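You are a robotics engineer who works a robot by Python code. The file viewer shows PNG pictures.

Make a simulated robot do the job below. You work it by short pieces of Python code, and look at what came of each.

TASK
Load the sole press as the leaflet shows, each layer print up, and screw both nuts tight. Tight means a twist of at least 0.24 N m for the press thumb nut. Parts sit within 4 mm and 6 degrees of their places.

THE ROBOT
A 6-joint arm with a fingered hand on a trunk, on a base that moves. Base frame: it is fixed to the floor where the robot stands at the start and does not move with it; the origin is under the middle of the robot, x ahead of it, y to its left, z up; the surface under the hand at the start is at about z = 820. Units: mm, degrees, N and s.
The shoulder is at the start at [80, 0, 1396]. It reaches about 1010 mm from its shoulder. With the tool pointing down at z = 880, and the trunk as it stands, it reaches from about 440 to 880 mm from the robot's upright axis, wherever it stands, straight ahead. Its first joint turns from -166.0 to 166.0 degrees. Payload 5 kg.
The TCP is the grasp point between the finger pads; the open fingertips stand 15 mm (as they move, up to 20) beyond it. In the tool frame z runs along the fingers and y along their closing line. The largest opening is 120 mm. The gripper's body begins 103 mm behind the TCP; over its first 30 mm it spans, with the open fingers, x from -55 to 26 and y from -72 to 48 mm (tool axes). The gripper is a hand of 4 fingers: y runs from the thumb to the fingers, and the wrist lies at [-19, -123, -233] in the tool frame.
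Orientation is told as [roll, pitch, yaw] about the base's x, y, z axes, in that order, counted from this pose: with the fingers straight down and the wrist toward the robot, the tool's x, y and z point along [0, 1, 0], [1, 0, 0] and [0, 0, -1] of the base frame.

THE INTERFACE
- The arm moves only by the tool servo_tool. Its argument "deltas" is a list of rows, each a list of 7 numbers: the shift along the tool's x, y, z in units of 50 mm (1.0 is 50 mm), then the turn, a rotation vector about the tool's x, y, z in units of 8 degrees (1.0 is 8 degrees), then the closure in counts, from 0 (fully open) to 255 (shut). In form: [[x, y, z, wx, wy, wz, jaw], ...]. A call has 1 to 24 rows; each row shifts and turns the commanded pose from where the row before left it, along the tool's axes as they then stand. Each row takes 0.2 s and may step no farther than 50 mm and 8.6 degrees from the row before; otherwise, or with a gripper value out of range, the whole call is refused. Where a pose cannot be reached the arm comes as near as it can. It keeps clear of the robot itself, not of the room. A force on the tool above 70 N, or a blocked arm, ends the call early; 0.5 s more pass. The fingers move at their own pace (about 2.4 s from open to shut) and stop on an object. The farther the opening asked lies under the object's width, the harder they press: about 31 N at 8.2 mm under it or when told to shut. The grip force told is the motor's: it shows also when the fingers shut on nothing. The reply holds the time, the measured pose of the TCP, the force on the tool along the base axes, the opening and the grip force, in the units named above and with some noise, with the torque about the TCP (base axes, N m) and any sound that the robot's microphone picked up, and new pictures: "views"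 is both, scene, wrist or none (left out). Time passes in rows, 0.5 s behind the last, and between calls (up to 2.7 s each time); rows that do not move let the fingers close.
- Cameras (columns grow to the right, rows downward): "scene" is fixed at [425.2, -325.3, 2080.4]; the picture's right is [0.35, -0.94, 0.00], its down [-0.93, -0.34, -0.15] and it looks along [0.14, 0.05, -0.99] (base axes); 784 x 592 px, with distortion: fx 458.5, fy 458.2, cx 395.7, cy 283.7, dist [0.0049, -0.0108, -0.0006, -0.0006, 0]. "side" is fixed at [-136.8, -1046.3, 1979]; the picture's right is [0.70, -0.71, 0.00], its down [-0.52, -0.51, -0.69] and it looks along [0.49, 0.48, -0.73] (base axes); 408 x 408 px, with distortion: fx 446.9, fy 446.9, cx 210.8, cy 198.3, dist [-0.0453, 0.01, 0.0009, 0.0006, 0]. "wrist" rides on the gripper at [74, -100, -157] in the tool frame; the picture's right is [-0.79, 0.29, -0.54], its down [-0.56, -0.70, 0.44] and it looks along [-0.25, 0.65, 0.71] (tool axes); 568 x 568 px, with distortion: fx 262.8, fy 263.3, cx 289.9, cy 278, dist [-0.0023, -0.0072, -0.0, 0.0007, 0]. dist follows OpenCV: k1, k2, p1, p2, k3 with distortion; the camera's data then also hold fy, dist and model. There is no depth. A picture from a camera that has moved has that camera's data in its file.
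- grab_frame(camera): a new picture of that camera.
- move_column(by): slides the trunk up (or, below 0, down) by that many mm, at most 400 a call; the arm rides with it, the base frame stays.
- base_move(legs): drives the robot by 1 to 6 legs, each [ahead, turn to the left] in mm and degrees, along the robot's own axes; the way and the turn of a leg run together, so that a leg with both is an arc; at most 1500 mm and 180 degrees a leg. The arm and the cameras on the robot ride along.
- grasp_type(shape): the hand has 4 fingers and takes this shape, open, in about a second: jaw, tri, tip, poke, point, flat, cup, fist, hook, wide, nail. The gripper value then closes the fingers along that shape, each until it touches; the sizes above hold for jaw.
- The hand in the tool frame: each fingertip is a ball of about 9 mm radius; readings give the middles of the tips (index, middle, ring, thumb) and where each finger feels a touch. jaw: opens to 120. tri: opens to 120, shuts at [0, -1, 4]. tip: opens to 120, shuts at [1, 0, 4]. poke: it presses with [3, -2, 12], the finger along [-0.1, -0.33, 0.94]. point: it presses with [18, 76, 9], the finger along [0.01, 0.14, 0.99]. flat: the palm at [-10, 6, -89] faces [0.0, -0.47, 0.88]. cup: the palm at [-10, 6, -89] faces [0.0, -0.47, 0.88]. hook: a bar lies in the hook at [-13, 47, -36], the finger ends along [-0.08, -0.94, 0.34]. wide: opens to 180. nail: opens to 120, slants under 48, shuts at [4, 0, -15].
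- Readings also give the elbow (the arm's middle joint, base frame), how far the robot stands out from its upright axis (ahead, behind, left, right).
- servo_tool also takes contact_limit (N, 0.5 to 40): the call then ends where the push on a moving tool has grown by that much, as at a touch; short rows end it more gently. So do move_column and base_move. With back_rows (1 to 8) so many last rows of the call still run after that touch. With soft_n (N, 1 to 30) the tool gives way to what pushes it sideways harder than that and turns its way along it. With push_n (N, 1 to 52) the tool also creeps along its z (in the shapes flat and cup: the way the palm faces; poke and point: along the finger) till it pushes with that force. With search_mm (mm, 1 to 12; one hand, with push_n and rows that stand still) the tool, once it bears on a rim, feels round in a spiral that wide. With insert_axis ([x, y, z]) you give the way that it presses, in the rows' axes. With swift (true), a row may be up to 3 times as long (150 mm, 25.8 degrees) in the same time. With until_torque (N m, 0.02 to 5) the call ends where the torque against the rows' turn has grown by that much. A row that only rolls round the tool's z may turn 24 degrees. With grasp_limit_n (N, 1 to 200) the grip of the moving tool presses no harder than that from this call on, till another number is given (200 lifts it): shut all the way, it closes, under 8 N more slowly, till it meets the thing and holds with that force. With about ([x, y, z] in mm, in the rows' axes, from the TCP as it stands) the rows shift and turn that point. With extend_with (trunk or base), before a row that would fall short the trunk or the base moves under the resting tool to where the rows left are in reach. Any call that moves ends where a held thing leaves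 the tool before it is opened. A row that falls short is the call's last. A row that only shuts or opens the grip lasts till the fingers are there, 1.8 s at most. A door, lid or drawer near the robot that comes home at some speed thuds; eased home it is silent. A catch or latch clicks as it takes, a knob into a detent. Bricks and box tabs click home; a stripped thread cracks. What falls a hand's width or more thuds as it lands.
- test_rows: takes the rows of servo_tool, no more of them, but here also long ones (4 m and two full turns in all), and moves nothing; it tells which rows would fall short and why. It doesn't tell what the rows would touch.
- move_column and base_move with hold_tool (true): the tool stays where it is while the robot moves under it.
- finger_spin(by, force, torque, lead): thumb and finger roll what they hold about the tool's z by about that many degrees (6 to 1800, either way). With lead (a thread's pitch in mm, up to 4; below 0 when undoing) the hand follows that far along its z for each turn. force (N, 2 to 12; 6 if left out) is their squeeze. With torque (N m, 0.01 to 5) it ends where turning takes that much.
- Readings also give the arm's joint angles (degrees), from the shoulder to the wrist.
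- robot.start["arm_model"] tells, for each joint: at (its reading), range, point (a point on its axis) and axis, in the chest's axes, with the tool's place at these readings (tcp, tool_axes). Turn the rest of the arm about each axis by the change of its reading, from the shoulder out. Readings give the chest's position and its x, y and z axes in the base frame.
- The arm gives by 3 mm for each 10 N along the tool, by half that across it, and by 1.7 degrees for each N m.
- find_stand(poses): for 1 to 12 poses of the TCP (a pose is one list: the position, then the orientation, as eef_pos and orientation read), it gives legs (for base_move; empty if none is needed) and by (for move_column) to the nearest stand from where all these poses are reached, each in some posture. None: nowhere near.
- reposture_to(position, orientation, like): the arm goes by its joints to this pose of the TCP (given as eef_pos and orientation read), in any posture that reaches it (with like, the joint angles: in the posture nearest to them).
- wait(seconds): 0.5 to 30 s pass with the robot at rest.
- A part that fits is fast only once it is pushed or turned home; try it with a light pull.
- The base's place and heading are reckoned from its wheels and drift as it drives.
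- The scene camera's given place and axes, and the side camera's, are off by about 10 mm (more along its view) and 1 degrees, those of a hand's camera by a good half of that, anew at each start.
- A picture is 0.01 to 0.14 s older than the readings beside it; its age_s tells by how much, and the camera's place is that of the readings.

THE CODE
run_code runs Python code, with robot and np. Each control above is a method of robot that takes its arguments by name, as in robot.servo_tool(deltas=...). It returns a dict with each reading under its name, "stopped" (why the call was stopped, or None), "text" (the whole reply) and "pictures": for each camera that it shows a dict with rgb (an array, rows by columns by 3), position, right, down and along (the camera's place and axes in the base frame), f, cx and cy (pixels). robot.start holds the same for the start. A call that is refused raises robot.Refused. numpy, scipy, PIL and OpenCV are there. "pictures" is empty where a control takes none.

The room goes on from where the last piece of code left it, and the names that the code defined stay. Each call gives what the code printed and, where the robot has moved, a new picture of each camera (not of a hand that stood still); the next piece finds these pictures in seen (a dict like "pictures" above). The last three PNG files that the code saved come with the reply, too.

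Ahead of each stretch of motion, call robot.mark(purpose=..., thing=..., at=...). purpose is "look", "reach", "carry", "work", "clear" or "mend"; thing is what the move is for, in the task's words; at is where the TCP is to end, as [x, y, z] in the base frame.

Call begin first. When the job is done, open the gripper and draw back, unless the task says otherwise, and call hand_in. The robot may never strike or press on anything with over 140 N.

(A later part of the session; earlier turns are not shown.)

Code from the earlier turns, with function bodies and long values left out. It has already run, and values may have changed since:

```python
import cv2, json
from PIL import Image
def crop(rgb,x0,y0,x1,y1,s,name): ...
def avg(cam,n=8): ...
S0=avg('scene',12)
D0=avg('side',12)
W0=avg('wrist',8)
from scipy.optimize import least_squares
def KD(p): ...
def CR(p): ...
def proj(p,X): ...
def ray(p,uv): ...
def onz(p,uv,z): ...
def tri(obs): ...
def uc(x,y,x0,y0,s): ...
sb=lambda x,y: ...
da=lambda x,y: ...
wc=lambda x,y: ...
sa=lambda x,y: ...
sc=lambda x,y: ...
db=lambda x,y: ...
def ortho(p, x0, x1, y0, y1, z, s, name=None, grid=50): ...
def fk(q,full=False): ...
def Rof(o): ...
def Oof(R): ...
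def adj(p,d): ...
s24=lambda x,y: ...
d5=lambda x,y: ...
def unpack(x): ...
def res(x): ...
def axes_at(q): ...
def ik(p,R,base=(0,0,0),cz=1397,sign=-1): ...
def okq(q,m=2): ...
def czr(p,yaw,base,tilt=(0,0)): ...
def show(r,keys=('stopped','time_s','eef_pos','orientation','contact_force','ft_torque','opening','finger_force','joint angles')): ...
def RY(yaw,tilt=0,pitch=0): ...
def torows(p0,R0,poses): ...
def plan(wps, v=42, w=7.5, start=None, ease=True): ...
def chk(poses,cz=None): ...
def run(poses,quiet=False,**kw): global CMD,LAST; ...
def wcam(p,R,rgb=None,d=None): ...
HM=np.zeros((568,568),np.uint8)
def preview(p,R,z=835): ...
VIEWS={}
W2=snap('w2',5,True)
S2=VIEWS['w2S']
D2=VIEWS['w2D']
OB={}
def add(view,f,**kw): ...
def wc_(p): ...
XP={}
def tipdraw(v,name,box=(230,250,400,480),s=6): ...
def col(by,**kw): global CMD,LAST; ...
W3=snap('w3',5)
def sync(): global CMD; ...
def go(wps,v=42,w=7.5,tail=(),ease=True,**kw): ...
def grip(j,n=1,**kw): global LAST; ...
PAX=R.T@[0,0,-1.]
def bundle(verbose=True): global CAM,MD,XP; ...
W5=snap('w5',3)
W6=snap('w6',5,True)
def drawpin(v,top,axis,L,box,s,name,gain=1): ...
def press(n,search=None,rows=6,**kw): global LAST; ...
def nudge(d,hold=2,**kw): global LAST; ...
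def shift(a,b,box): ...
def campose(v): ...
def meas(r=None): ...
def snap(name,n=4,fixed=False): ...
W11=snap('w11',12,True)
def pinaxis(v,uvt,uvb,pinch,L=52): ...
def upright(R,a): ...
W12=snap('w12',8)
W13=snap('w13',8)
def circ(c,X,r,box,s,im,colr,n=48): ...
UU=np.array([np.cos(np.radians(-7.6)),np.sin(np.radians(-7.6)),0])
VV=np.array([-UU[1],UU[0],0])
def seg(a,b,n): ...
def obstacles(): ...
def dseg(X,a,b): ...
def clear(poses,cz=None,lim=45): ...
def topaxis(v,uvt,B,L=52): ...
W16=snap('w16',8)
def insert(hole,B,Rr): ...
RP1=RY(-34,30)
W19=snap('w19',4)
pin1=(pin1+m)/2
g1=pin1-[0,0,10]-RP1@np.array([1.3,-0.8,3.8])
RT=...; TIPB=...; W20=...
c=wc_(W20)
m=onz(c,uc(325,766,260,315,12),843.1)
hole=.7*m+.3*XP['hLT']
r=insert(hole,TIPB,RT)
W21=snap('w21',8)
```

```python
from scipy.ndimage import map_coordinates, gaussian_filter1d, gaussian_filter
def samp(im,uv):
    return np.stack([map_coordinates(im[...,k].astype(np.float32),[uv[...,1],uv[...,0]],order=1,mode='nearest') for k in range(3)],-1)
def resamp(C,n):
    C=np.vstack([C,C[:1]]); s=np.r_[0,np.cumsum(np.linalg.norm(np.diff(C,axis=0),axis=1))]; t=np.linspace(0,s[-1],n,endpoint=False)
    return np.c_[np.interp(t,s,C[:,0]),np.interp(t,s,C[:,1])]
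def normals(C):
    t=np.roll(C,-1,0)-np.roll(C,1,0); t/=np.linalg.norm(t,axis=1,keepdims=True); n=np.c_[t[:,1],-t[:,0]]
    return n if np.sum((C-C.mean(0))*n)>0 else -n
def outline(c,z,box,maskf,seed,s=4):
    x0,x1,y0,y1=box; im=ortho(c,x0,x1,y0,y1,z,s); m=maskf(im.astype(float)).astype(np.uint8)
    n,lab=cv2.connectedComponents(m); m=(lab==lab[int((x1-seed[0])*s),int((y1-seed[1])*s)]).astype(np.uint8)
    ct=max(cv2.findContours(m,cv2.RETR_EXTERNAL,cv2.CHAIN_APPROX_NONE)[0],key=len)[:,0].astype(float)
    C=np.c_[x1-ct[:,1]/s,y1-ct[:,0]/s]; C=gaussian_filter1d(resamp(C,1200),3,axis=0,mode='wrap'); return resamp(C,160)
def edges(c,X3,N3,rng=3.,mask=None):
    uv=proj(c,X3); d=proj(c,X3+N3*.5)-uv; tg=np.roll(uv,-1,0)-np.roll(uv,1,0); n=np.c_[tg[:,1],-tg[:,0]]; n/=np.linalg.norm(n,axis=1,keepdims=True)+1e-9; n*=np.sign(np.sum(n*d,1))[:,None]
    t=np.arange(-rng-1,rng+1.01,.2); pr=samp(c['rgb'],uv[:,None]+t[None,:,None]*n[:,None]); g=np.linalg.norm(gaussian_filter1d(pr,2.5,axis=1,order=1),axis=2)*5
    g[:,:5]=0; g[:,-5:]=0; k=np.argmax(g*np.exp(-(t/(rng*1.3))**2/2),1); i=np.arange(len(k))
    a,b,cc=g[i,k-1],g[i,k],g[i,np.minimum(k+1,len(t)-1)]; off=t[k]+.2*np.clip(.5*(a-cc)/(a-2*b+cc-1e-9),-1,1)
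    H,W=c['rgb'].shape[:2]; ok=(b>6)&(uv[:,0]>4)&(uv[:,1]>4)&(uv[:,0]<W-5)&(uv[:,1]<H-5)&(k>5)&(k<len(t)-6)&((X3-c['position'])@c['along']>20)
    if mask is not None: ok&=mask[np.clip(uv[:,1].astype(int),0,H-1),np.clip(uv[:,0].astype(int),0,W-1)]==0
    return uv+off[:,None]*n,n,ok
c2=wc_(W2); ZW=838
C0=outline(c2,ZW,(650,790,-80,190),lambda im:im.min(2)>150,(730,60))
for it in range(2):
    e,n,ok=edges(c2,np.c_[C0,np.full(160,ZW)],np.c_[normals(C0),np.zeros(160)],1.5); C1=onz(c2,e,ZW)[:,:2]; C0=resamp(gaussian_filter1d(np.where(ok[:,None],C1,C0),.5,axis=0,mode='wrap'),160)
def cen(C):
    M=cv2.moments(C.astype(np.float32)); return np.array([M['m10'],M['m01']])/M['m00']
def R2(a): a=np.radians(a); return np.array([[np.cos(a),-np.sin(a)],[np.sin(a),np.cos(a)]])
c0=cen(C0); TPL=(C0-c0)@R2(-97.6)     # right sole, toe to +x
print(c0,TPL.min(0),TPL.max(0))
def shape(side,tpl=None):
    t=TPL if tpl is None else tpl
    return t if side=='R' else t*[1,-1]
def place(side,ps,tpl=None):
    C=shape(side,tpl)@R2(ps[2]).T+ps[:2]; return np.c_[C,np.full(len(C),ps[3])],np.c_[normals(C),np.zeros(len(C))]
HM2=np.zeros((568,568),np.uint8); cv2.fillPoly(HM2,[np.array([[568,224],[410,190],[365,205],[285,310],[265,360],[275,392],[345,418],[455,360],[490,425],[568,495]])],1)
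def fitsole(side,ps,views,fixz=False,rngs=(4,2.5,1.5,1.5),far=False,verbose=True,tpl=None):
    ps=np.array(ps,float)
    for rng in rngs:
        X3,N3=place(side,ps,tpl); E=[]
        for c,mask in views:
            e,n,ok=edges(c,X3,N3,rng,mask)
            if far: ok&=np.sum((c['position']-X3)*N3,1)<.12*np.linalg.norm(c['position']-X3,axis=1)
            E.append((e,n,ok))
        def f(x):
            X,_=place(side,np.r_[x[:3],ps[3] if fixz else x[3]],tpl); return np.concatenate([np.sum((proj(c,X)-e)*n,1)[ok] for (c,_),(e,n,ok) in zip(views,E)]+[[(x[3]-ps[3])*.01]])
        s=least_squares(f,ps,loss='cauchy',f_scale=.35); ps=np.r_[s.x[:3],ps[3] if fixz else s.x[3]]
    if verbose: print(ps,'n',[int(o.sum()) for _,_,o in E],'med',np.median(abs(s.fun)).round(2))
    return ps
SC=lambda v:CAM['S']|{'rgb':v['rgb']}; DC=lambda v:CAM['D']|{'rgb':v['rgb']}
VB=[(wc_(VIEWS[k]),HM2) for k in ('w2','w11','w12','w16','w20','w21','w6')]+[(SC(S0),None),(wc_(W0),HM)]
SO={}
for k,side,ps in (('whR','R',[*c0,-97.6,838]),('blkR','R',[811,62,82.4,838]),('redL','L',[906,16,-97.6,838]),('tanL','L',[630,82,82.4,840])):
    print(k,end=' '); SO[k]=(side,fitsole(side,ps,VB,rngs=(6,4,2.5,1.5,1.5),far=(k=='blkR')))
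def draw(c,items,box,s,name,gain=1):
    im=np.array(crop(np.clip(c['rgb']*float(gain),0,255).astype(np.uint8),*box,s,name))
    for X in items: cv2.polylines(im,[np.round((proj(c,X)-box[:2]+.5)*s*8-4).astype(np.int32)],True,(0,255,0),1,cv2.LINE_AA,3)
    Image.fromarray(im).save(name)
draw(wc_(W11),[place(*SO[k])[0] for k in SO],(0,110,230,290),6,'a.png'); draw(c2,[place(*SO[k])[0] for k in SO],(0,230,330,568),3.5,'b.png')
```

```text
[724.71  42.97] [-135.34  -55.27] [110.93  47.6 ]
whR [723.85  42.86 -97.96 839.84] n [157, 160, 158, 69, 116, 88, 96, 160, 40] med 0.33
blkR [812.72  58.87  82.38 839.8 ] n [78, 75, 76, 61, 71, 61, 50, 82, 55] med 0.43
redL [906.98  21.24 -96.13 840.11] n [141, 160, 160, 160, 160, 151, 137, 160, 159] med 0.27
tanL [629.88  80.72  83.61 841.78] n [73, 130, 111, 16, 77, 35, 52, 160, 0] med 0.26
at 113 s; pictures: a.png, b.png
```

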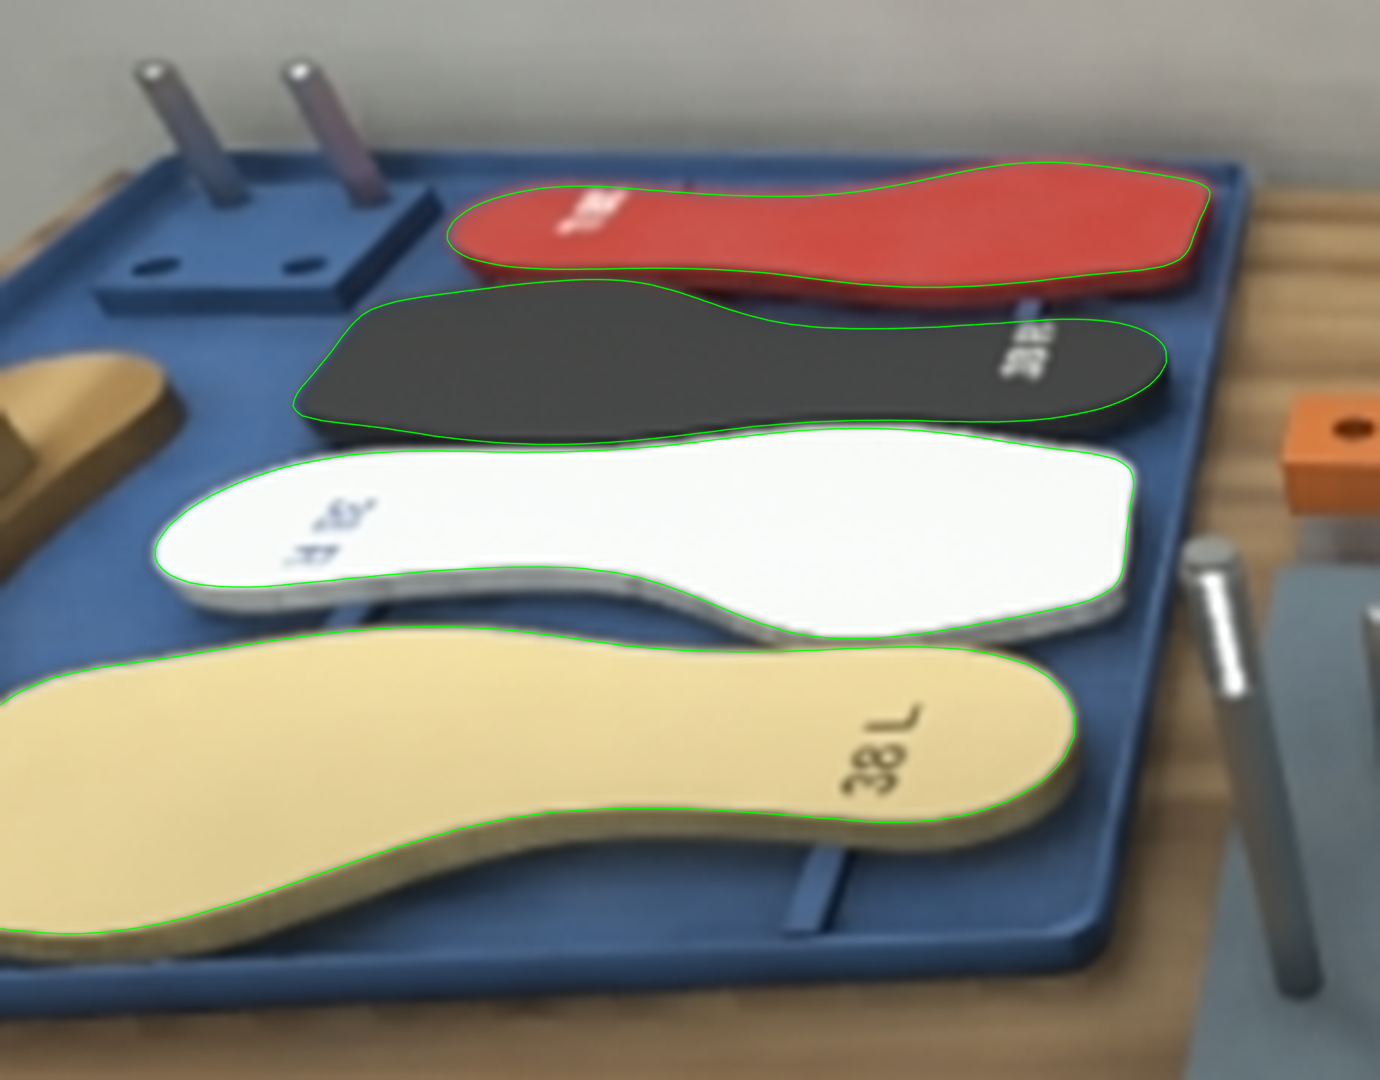

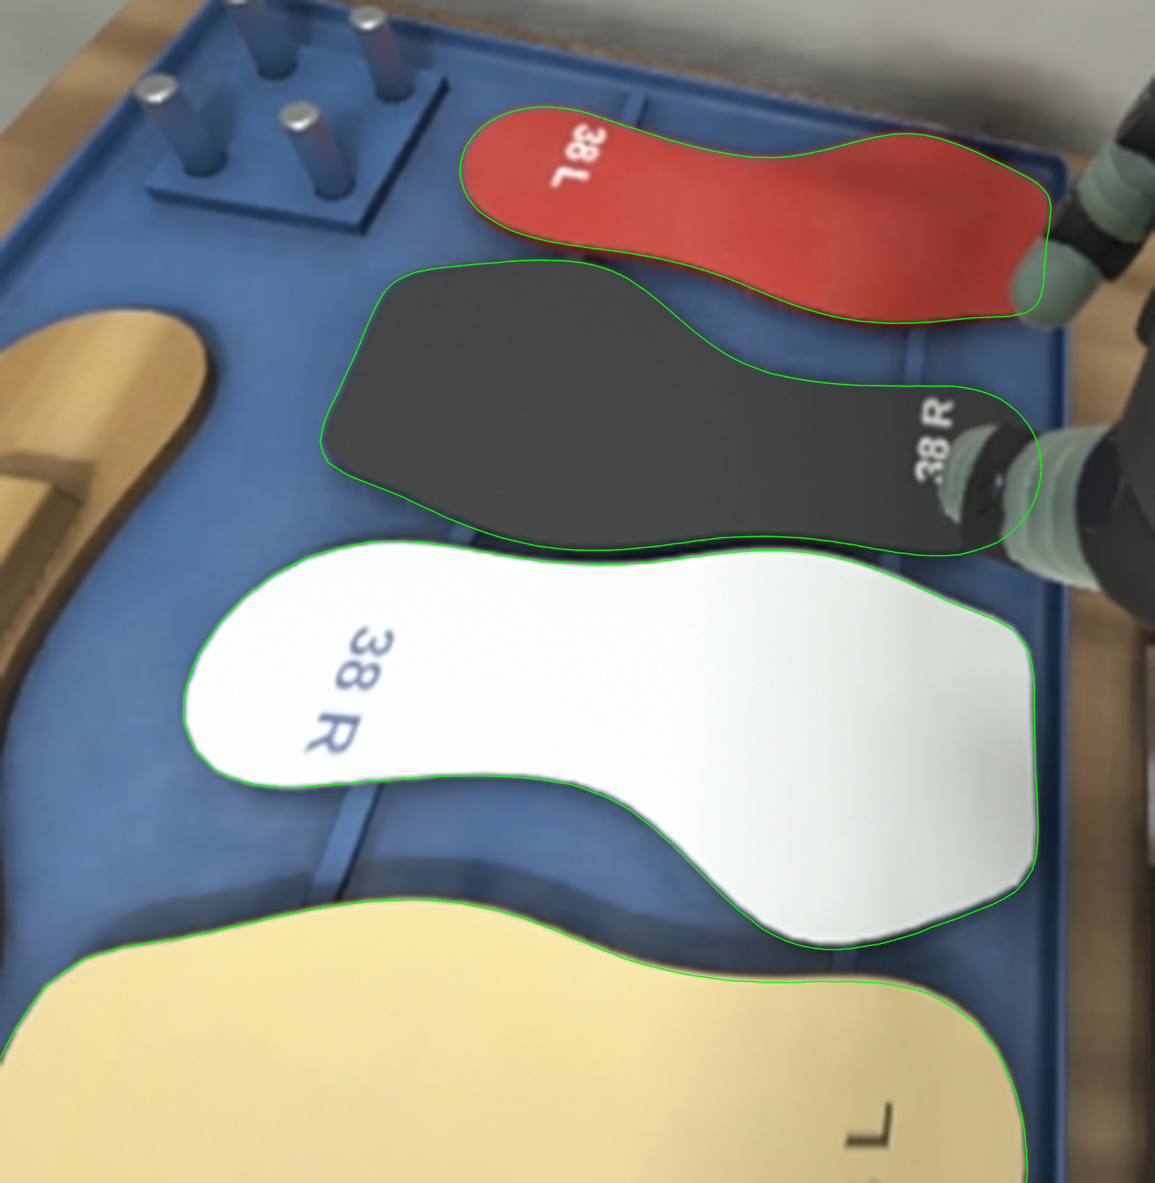

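```python
for it in range(3):
    acc=np.zeros(160); wsum=np.zeros(160)
    for k in ('whR','redL','tanL'):
        side,ps=SO[k]; X3,N3=place(side,ps)
        for c,mask in VB[:1]+VB[4:6]+VB[7:8]:
            e,n,ok=edges(c,X3,N3,1.5,mask); d=np.sum((onz(c,e,ps[3])-X3)*N3,1); ppm=abs(np.sum((proj(c,X3+N3)-proj(c,X3))*n,1))
            w=ok*ppm**2*(abs(d)<2)*np.where(np.sum((c['position']-X3)*N3,1)<.2*np.linalg.norm(c['position']-X3,axis=1),1,.4); acc+=w*np.nan_to_num(d); wsum+=w
    TPL=TPL+normals(TPL)*gaussian_filter1d(acc/np.maximum(wsum,1e-3),.8,mode='wrap')[:,None]
    for k in SO: SO[k]=(SO[k][0],fitsole(*SO[k],VB,rngs=(1.5,1.5),far=(k=='blkR'),verbose=it==2))
print(TPL.min(0),TPL.max(0),cen(TPL))
VG=[(SC(S2),None),(DC(D2),None),(wc_(W0),HM),(wc_(W16),HM2),(wc_(W6),HM2)]
for k,side,ps in (('redR','R',[648,-583,-97.6,840]),('blkL','L',[556,-541,82.4,840]),('whL','L',[448,-558,-97.6,840]),('tanR','R',[353,-515,82.4,842])):
    print(k,end=' '); SO[k]=(side,fitsole(side,ps,VG[:3],fixz=True,rngs=(5,3,2,1.5,1.5))); fitsole(*SO[k],VG[:3],rngs=(1.5,1.5))
print('padG',end=' '); SO['padG']=('L',fitsole('L',[558,-738,-7.6,838],VG[:3],rngs=(5,3,2,1.5,1.5)))
print('padB',end=' '); SO['padB']=('R',fitsole('R',[705,243,172.4,838],[(SC(S0),None),(DC(D0),None),(c2,HM2),(wc_(W3),HM2),(wc_(W5),HM2)],rngs=(5,3,2,1.5,1.5)))
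draw(SC(S2),[place(*SO[k])[0] for k in SO],(400,255,620,485),6,'a.png'); draw(SC(S0),[place(*SO[k])[0] for k in SO],(180,80,400,290),6,'b.png')
def sdist(C,Pn):
    return np.array([-cv2.pointPolygonTest(C[:,:2].astype(np.float32),(float(p[0]),float(p[1])),True) for p in np.atleast_2d(Pn)])
NEST={}
for side,ks,ps in (('L',['hLT','hLH','gLo','gLi','gHLo','gHLi'],[525,-170,-7.6]),('R',['hRT','hRH','gRo','gRi','gHRo','gHRi'],[505,-305,-9])):
    Pn=np.array([XP[k][:2] for k in ks]); rad=np.array([6,6,4,4,4,4])
    s=least_squares(lambda x:sdist(place(side,[*x[:3],0])[0],Pn)-rad-x[3],[*ps,1],diff_step=1e-4,x_scale=[1,1,1,1]); NEST[side]=s.x[:3]; print(side,s.x,s.fun+s.x[3])
```

```text
[723.58  43.5  -97.84 839.79] n [158, 160, 157, 69, 116, 85, 95, 160, 40] med 0.39
[813.04  58.21  82.22 839.94] n [76, 73, 76, 61, 71, 61, 48, 83, 53] med 0.43
[907.34  21.67 -96.17 840.17] n [141, 160, 160, 159, 160, 151, 137, 160, 159] med 0.27
[629.52  80.04  83.49 841.78] n [73, 130, 110, 16, 78, 41, 52, 160, 0] med 0.28
[-134.39  -54.37] [111.16  47.78] [0.48 0.41]
redR [ 651.24 -583.01  -98.69  840.  ] n [158, 159, 91] med 0.17
[ 651.57 -583.1   -98.73  839.07] n [158, 158, 89] med 0.18
blkL [ 556.8  -543.86   83.    840.  ] n [120, 137, 103] med 0.31
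[ 557.01 -544.23   83.05  838.69] n [118, 139, 102] med 0.31
whL [ 447.16 -554.8   -97.26  840.  ] n [160, 160, 119] med 0.28
[ 447.3  -555.1   -97.13  837.7 ] n [160, 160, 119] med 0.24
tanR [ 353.24 -516.68   81.04  842.  ] n [160, 160, 30] med 0.27
[ 353.52 -516.47   81.09  839.22] n [160, 160, 30] med 0.2
padG [ 558.27 -734.41   -5.31  840.1 ] n [101, 84, 69] med 0.67
padB [707.78 242.14 177.41 842.28] n [121, 128, 18, 16, 18] med 0.51
L [ 522.06 -177.32   -8.09    1.77] [2.41 2.35 1.7  1.63 1.23 1.29]
R [ 504.01 -293.98   -9.23    1.94] [2.5  2.39 1.7  1.62 1.69 1.73]
at 113 s; pictures: a.png, b.png
```

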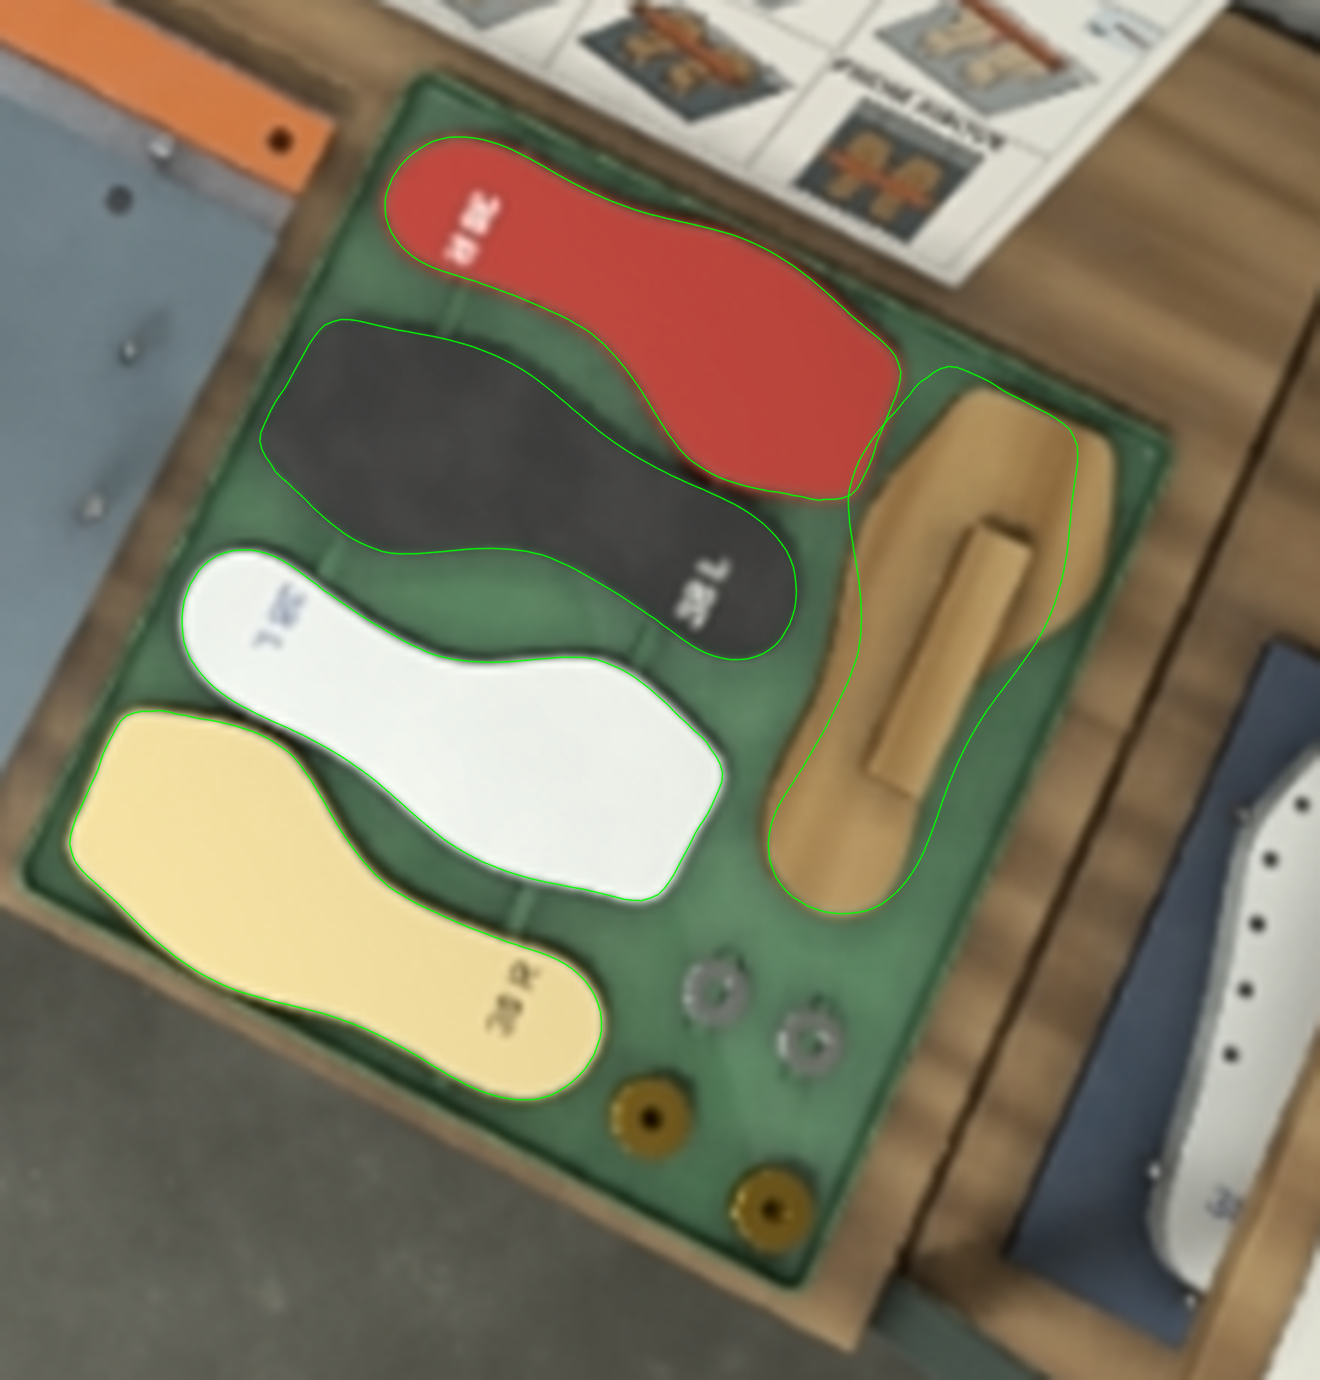

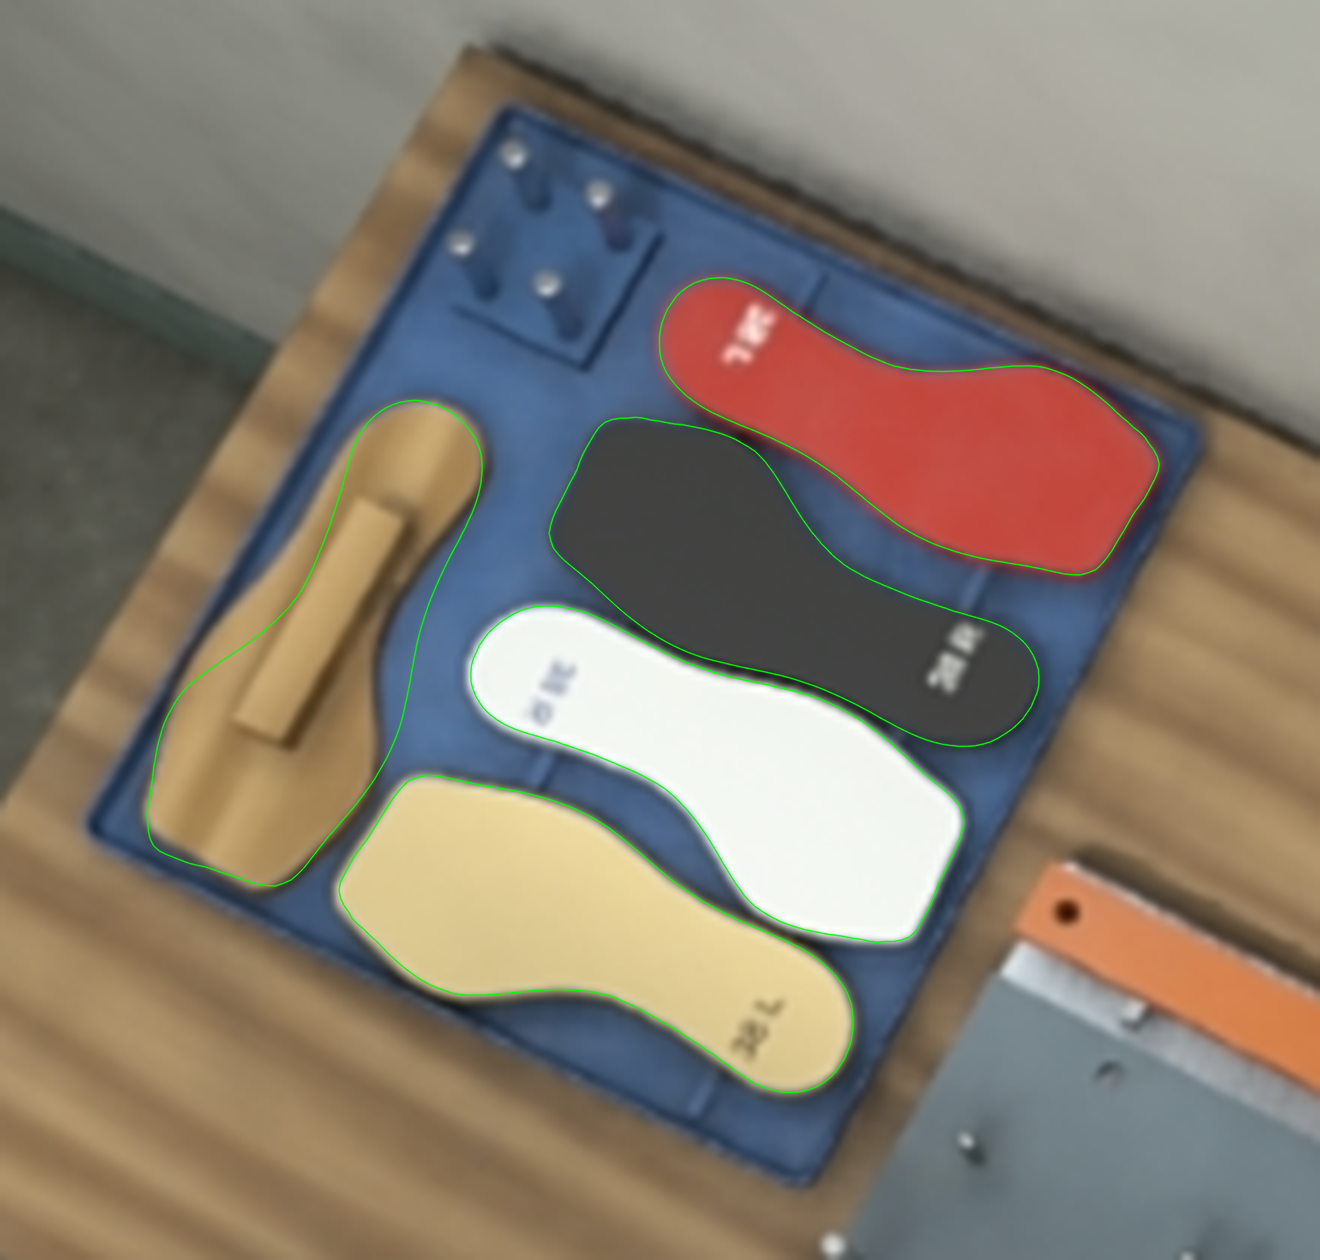

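```python
SO['padG']=('R',fitsole('R',[558,-738,-7.6,838],VG[:3],rngs=(5,3,2,1.5,1.5)))
SO['padB']=('L',fitsole('L',[705,243,172.4,838],[(SC(S0),None),(DC(D0),None),(c2,HM2),(wc_(W3),HM2),(wc_(W5),HM2)],rngs=(5,3,2,1.5,1.5)))
for side,ks,ps in (('R',['hLT','hLH','gLo','gLi','gHLo','gHLi'],[525,-170,-7.6]),('L',['hRT','hRH','gRo','gRi','gHRo','gHRi'],[505,-305,-9])):
    Pn=np.array([XP[k][:2] for k in ks]); rad=np.array([6,6,4,4,4,4])
    s=least_squares(lambda x:sdist(place(side,[*x[:3],0])[0],Pn)-rad-x[3],[*ps,1],diff_step=1e-4); print('mirrored',side,s.x,s.fun+s.x[3])
def omap(c,box,z,s,name,items=(),pts=(),grid=50):
    ortho(c,*box,z,s,name,grid); im=np.array(Image.open(name)); f=lambda X:np.c_[(box[3]-X[:,1])*s,(box[1]-X[:,0])*s]
    for X in items: cv2.polylines(im,[np.round(f(X)*8).astype(np.int32)],True,(0,255,0),1,cv2.LINE_AA,3)
    for p,r in pts: cv2.circle(im,tuple(np.round(f(np.array([p]))[0]*8).astype(int).tolist()),int(r*s*8),(255,255,0),1,cv2.LINE_AA,3)
    Image.fromarray(im).save(name)
omap(wc_(W6),(320,730,-420,-50),843,3,'a.png',[place(s_,[*NEST[s_],843])[0] for s_ in 'LR'],[(XP[k],6 if k[0] in 'hs' else 4) for k in ['hLT','hLH','gLo','gLi','gHLo','gHLi','hRT','hRH','gRo','gRi','gHRo','gHRi','studL','studR']])
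T_=TPL
for x in range(-120,111,10):
    up=T_[T_[:,1]>0]; dn=T_[T_[:,1]<0]
    ys=[a[1]+(b[1]-a[1])*(x-a[0])/(b[0]-a[0]) for a,b in zip(T_,np.roll(T_,-1,0)) if (a[0]-x)*(b[0]-x)<0]
    print(x,np.round([min(ys),max(ys),max(ys)-min(ys)],1),end=' | ')
crop(W21['rgb'],0,330,200,568,6,'b.png'); crop(W16['rgb'],360,330,568,568,5,'c.png')
```

```text
[ 558.35 -739.96   -8.62  834.65] n [159, 108, 118] med 0.19
[710.31 249.81 173.66 838.8 ] n [158, 141, 40, 42, 42] med 0.18
mirrored R [ 523.78 -172.07   -2.73    2.32] [ 4.8   4.87  1.68  1.67 -0.02  0.91]
mirrored L [ 504.11 -299.44  -14.66    2.45] [4.87 4.87 1.67 1.66 0.38 1.27]
-120 [-26.8  26.4  53.2] | -110 [-30.   31.3  61.3] | -100 [-30.2  33.9  64. ] | -90 [-28.6  34.7  63.3] | -80 [-26.7  34.6  61.4] | -70 [-25.4  34.2  59.6] | -60 [-24.1  34.   58.1] | -50 [-23.3  34.2  57.5] | -40 [-22.7  35.   57.7] | -30 [-22.9  36.4  59.3] | -20 [-24.3  38.6  63. ] | -10 [-27.5  41.2  68.7] | 0 [-32.1  43.8  75.9] | 10 [-37.8  46.1  83.9] | 20 [-43.9  47.5  91.4] | 30 [-49.5  47.8  97.3] | 40 [-53.4  47.1 100.5] | 50 [-54.3  45.5  99.8] | 60 [-53.5  43.2  96.7] | 70 [-51.3  40.4  91.7] | 80 [-48.1  37.7  85.7] | 90 [-44.9  35.4  80.3] | 100 [-41.2  31.9  73.1] | 110 [-32.6  -8.5  24.1] |
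at 113 s; pictures: a.png, b.png, c.png
```

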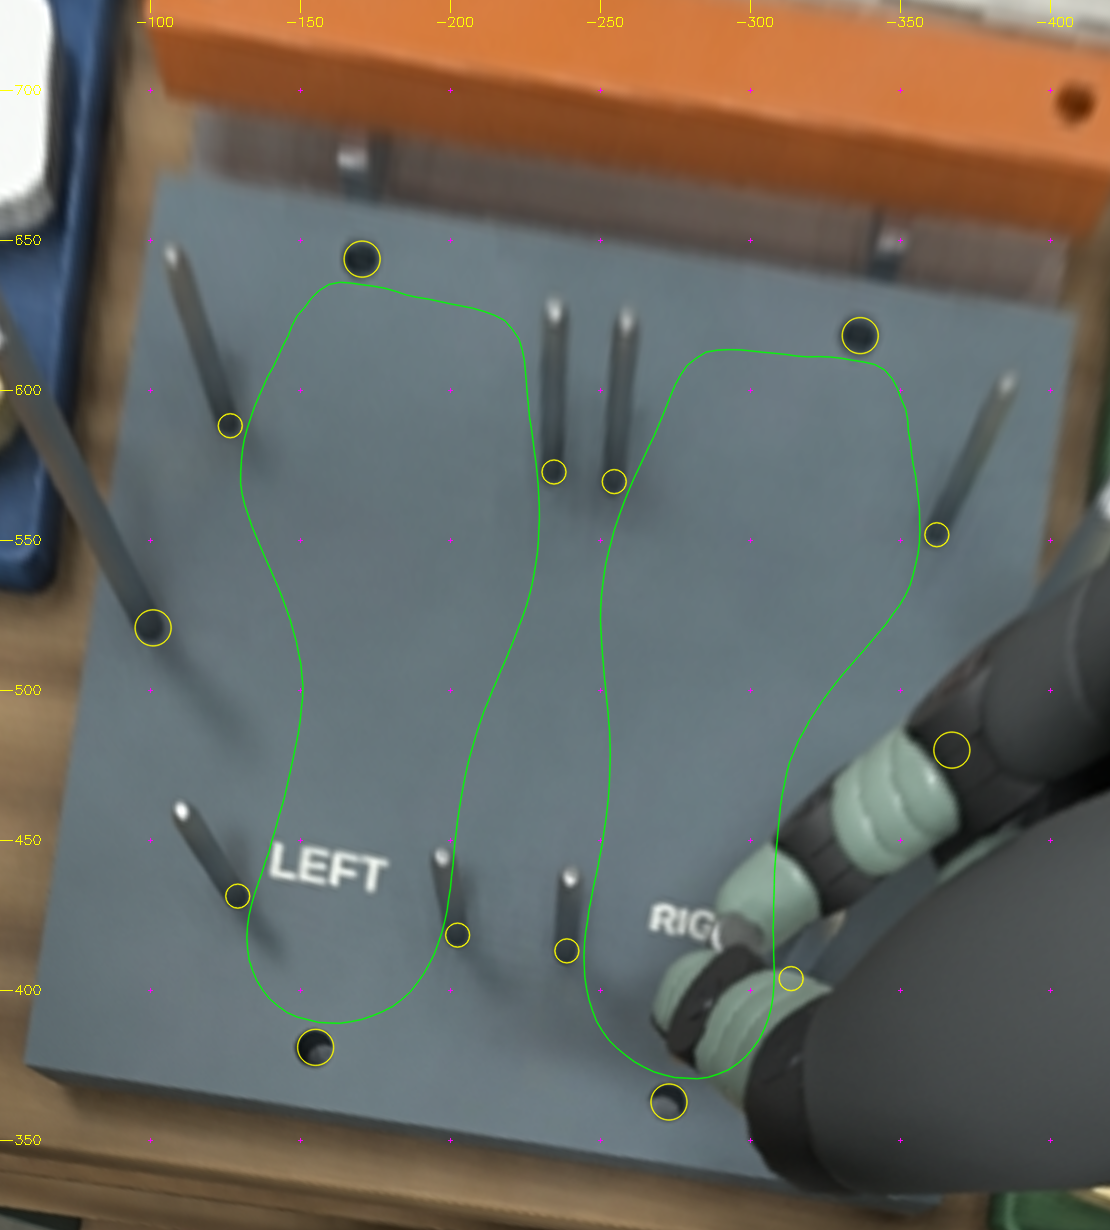

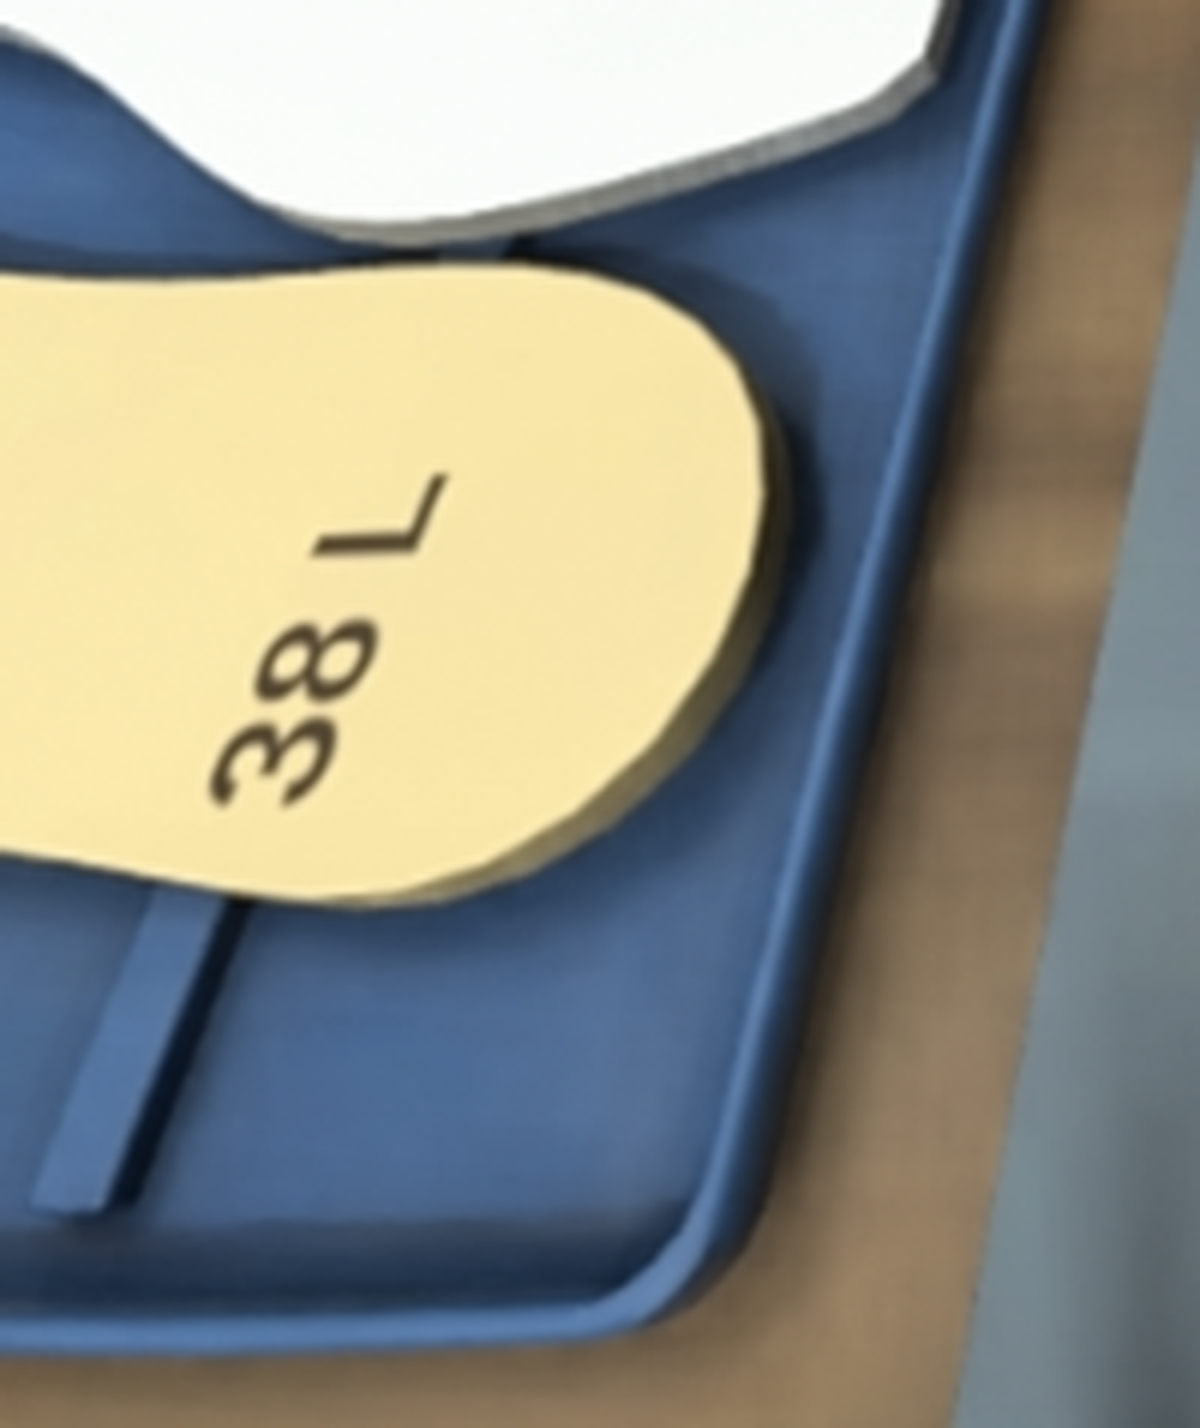

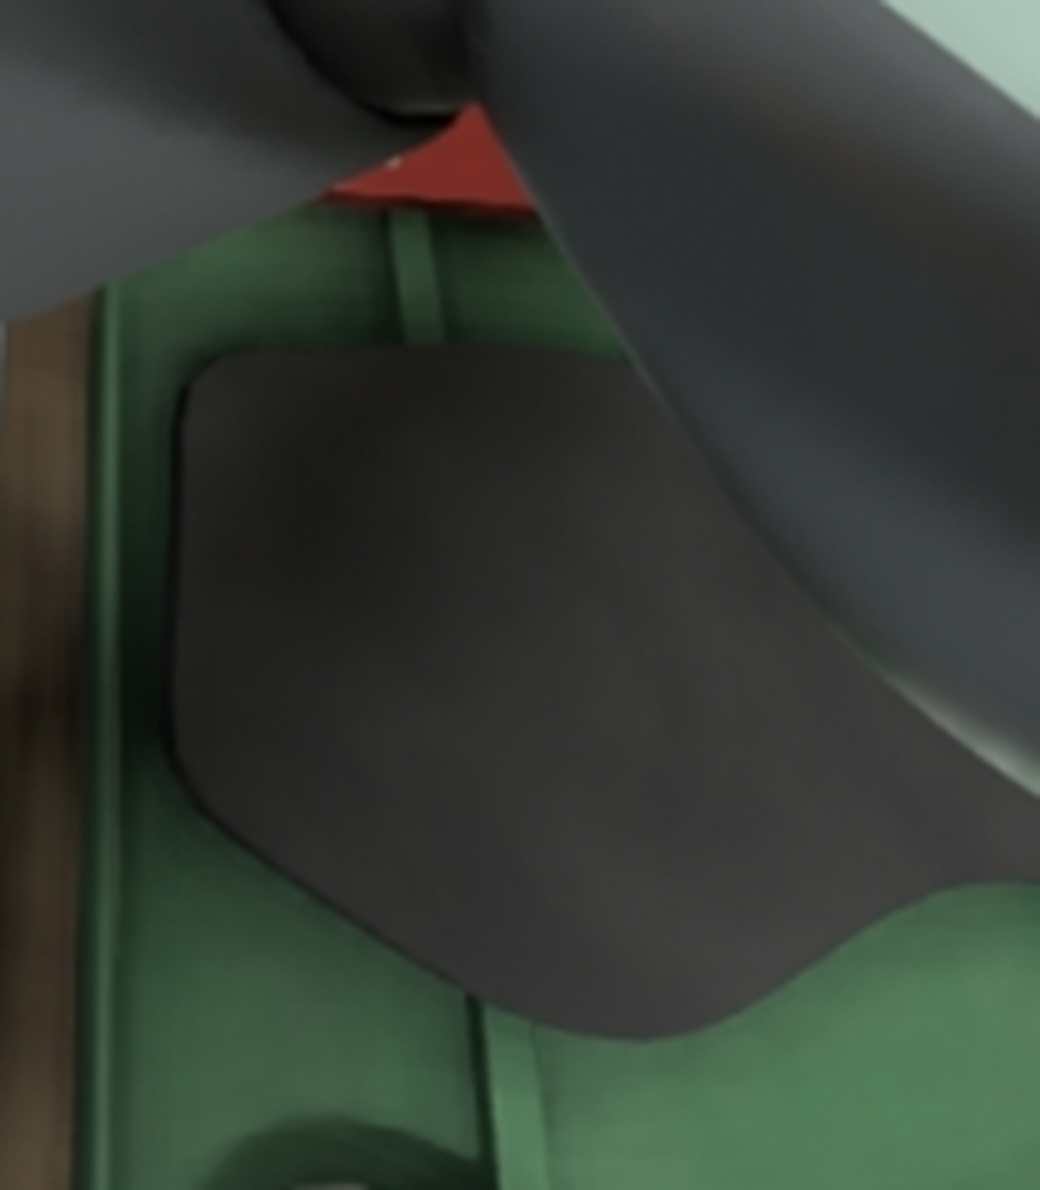

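```python
crop(W20['rgb'],30,450,190,568,8,'a.png'); crop(W12['rgb'],90,200,210,280,10,'b.png'); crop(W13['rgb'],90,185,210,265,10,'c.png')
```

```text
at 113 s; pictures: a.png, b.png, c.png
```

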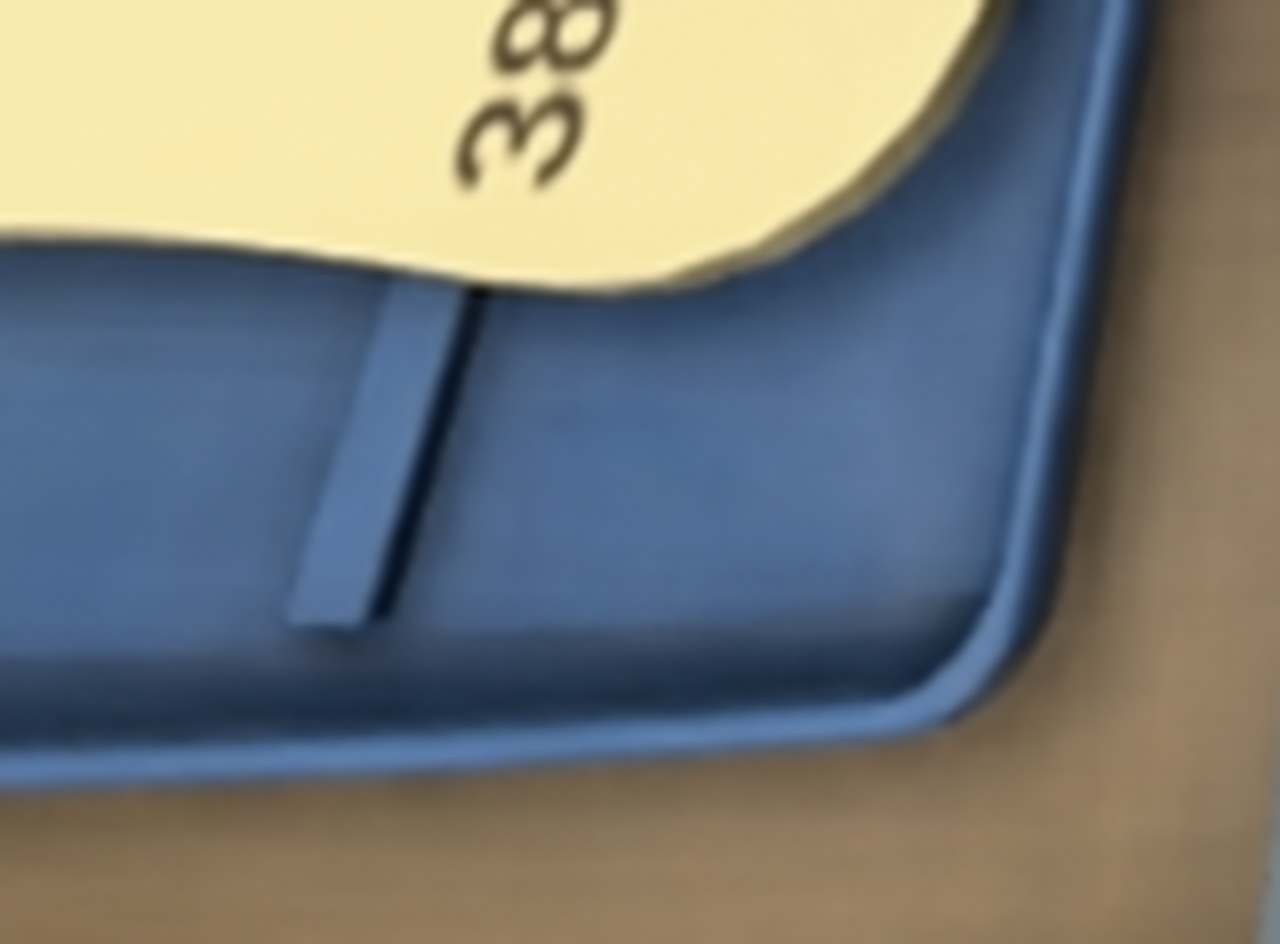

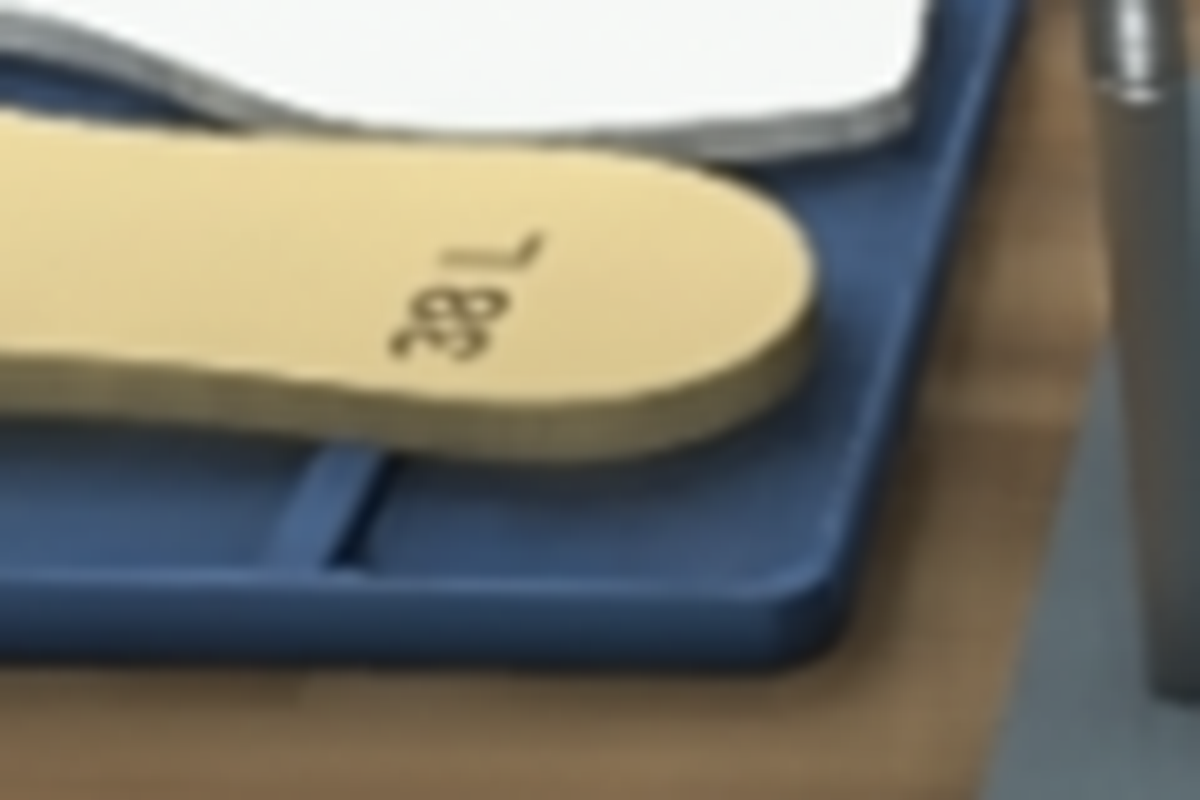

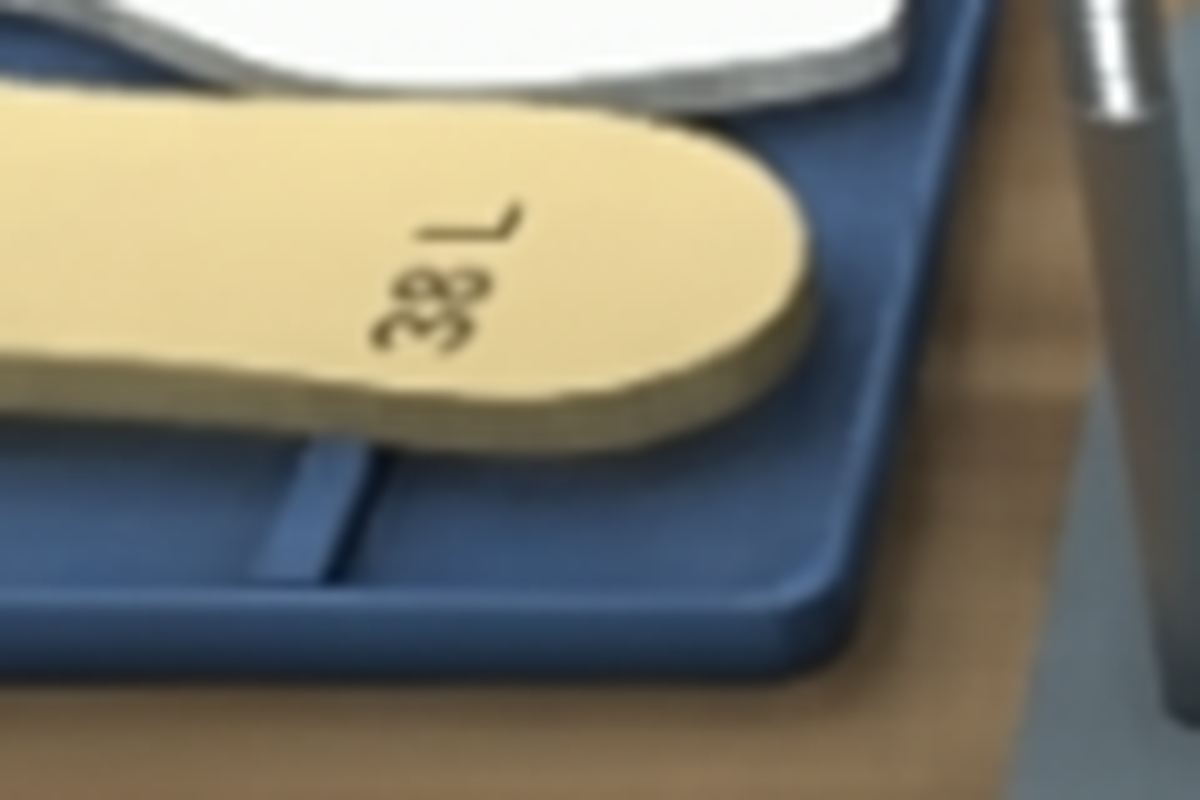

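```python
c20,c21,c11,c12,c13=[wc_(VIEWS[k]) for k in ('w20','w21','w11','w12','w13')]
f20=lambda x,y:uc(x,y,30,450,8); f21=lambda x,y:uc(x,y,0,330,6); f11=lambda x,y:uc(x,y,0,110,6); f13=lambda x,y:uc(x,y,90,185,10); f12=lambda x,y:uc(x,y,90,200,10)
rib,e=tri([(c20,f20(362,628)),(c21,f21(100,1213)),(c11,f11(818,931)),(c13,f13(320,580))]); print('rib top',rib,e)
def zat(c,xy,uv): return least_squares(lambda z:proj(c,np.r_[xy,z[0]])-uv,[830]).x[0]
print('floor',zat(c20,rib[:2],f20(390,615)),zat(c21,rib[:2],f21(135,1200)))
rim,e=tri([(c20,f20(958,686)),(c21,f21(672,1283)),(c11,f11(1088,925)),(c13,f13(812,588)),(c12,f12(805,582))]); print('rim',rim,e)
print('rim foot',zat(c13,rim[:2]+[-1,-1],f13(835,662)))
for k,cc,ut,ub in (('tan',c13,f13(520,401),f13(545,457)),('tan',c11,f11(900,822),f11(912,851)),('wh',c11,f11(540,568),f11(552,591)),('red',c11,f11(930,287),f11(935,304)),('blk',c11,f11(1060,420),f11(1062,438))):
    zt=842 if k=='tan' else 840; X=onz(cc,ut,zt); print(k,zt-zat(cc,X[:2],ub))
X=onz(c11,f11(150,392),838.8); print('pad',838.8-zat(c11,X[:2],f11(172,430)))
TR={'B':dict(near=rim@UU),'G':{}}
g=onz(CAM['S'],[sc(25,880),sc(793,1284),sc(1168,437),sc(425,73)],833); print(g,g@UU,g@VV)
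b=onz(CAM['S'],[sa(90,828),sa(808,1182),sa(1200,430),sa(508,106)],835); print(b,b@UU,b@VV)
```

```text
rib top [566.14  -0.42 831.88] [array([ 1. , -0.3]), array([-1.8,  0.1]), array([ 0.7, -0. ]), array([0.5, 0.6])]
floor 828.3022550013975 825.1649358095293
rim [552.86 -56.15 836.97] [array([ 2.5, -0.9]), array([-2.7,  0.6]), array([-0.6,  0.1]), array([-0. ,  0.5]), array([ 1.3, -0. ])]
rim foot 826.7278133477295
tan 8.868450631946757
tan 8.725554978795117
wh 6.818033477878544
red 5.630752604710551
blk 5.5494556321127675
pad 11.272097709298237
[[ 321.9  -395.53  833.  ]
 [ 271.54 -761.35  833.  ]
 [ 674.06 -815.45  833.  ]
 [ 721.52 -449.81  833.  ]] [371.38 369.85 775.99 774.68] [-349.48 -718.75 -719.14 -350.44]
[[ 598.73  314.9   835.  ]
 [ 553.74  -56.64  835.  ]
 [ 953.25 -102.82  835.  ]
 [ 997.6   267.04  835.  ]] [551.82 556.36 958.47 953.52] [391.32  17.1   24.16 396.64]
at 113 s; pictures: none, as the robot has not moved
```

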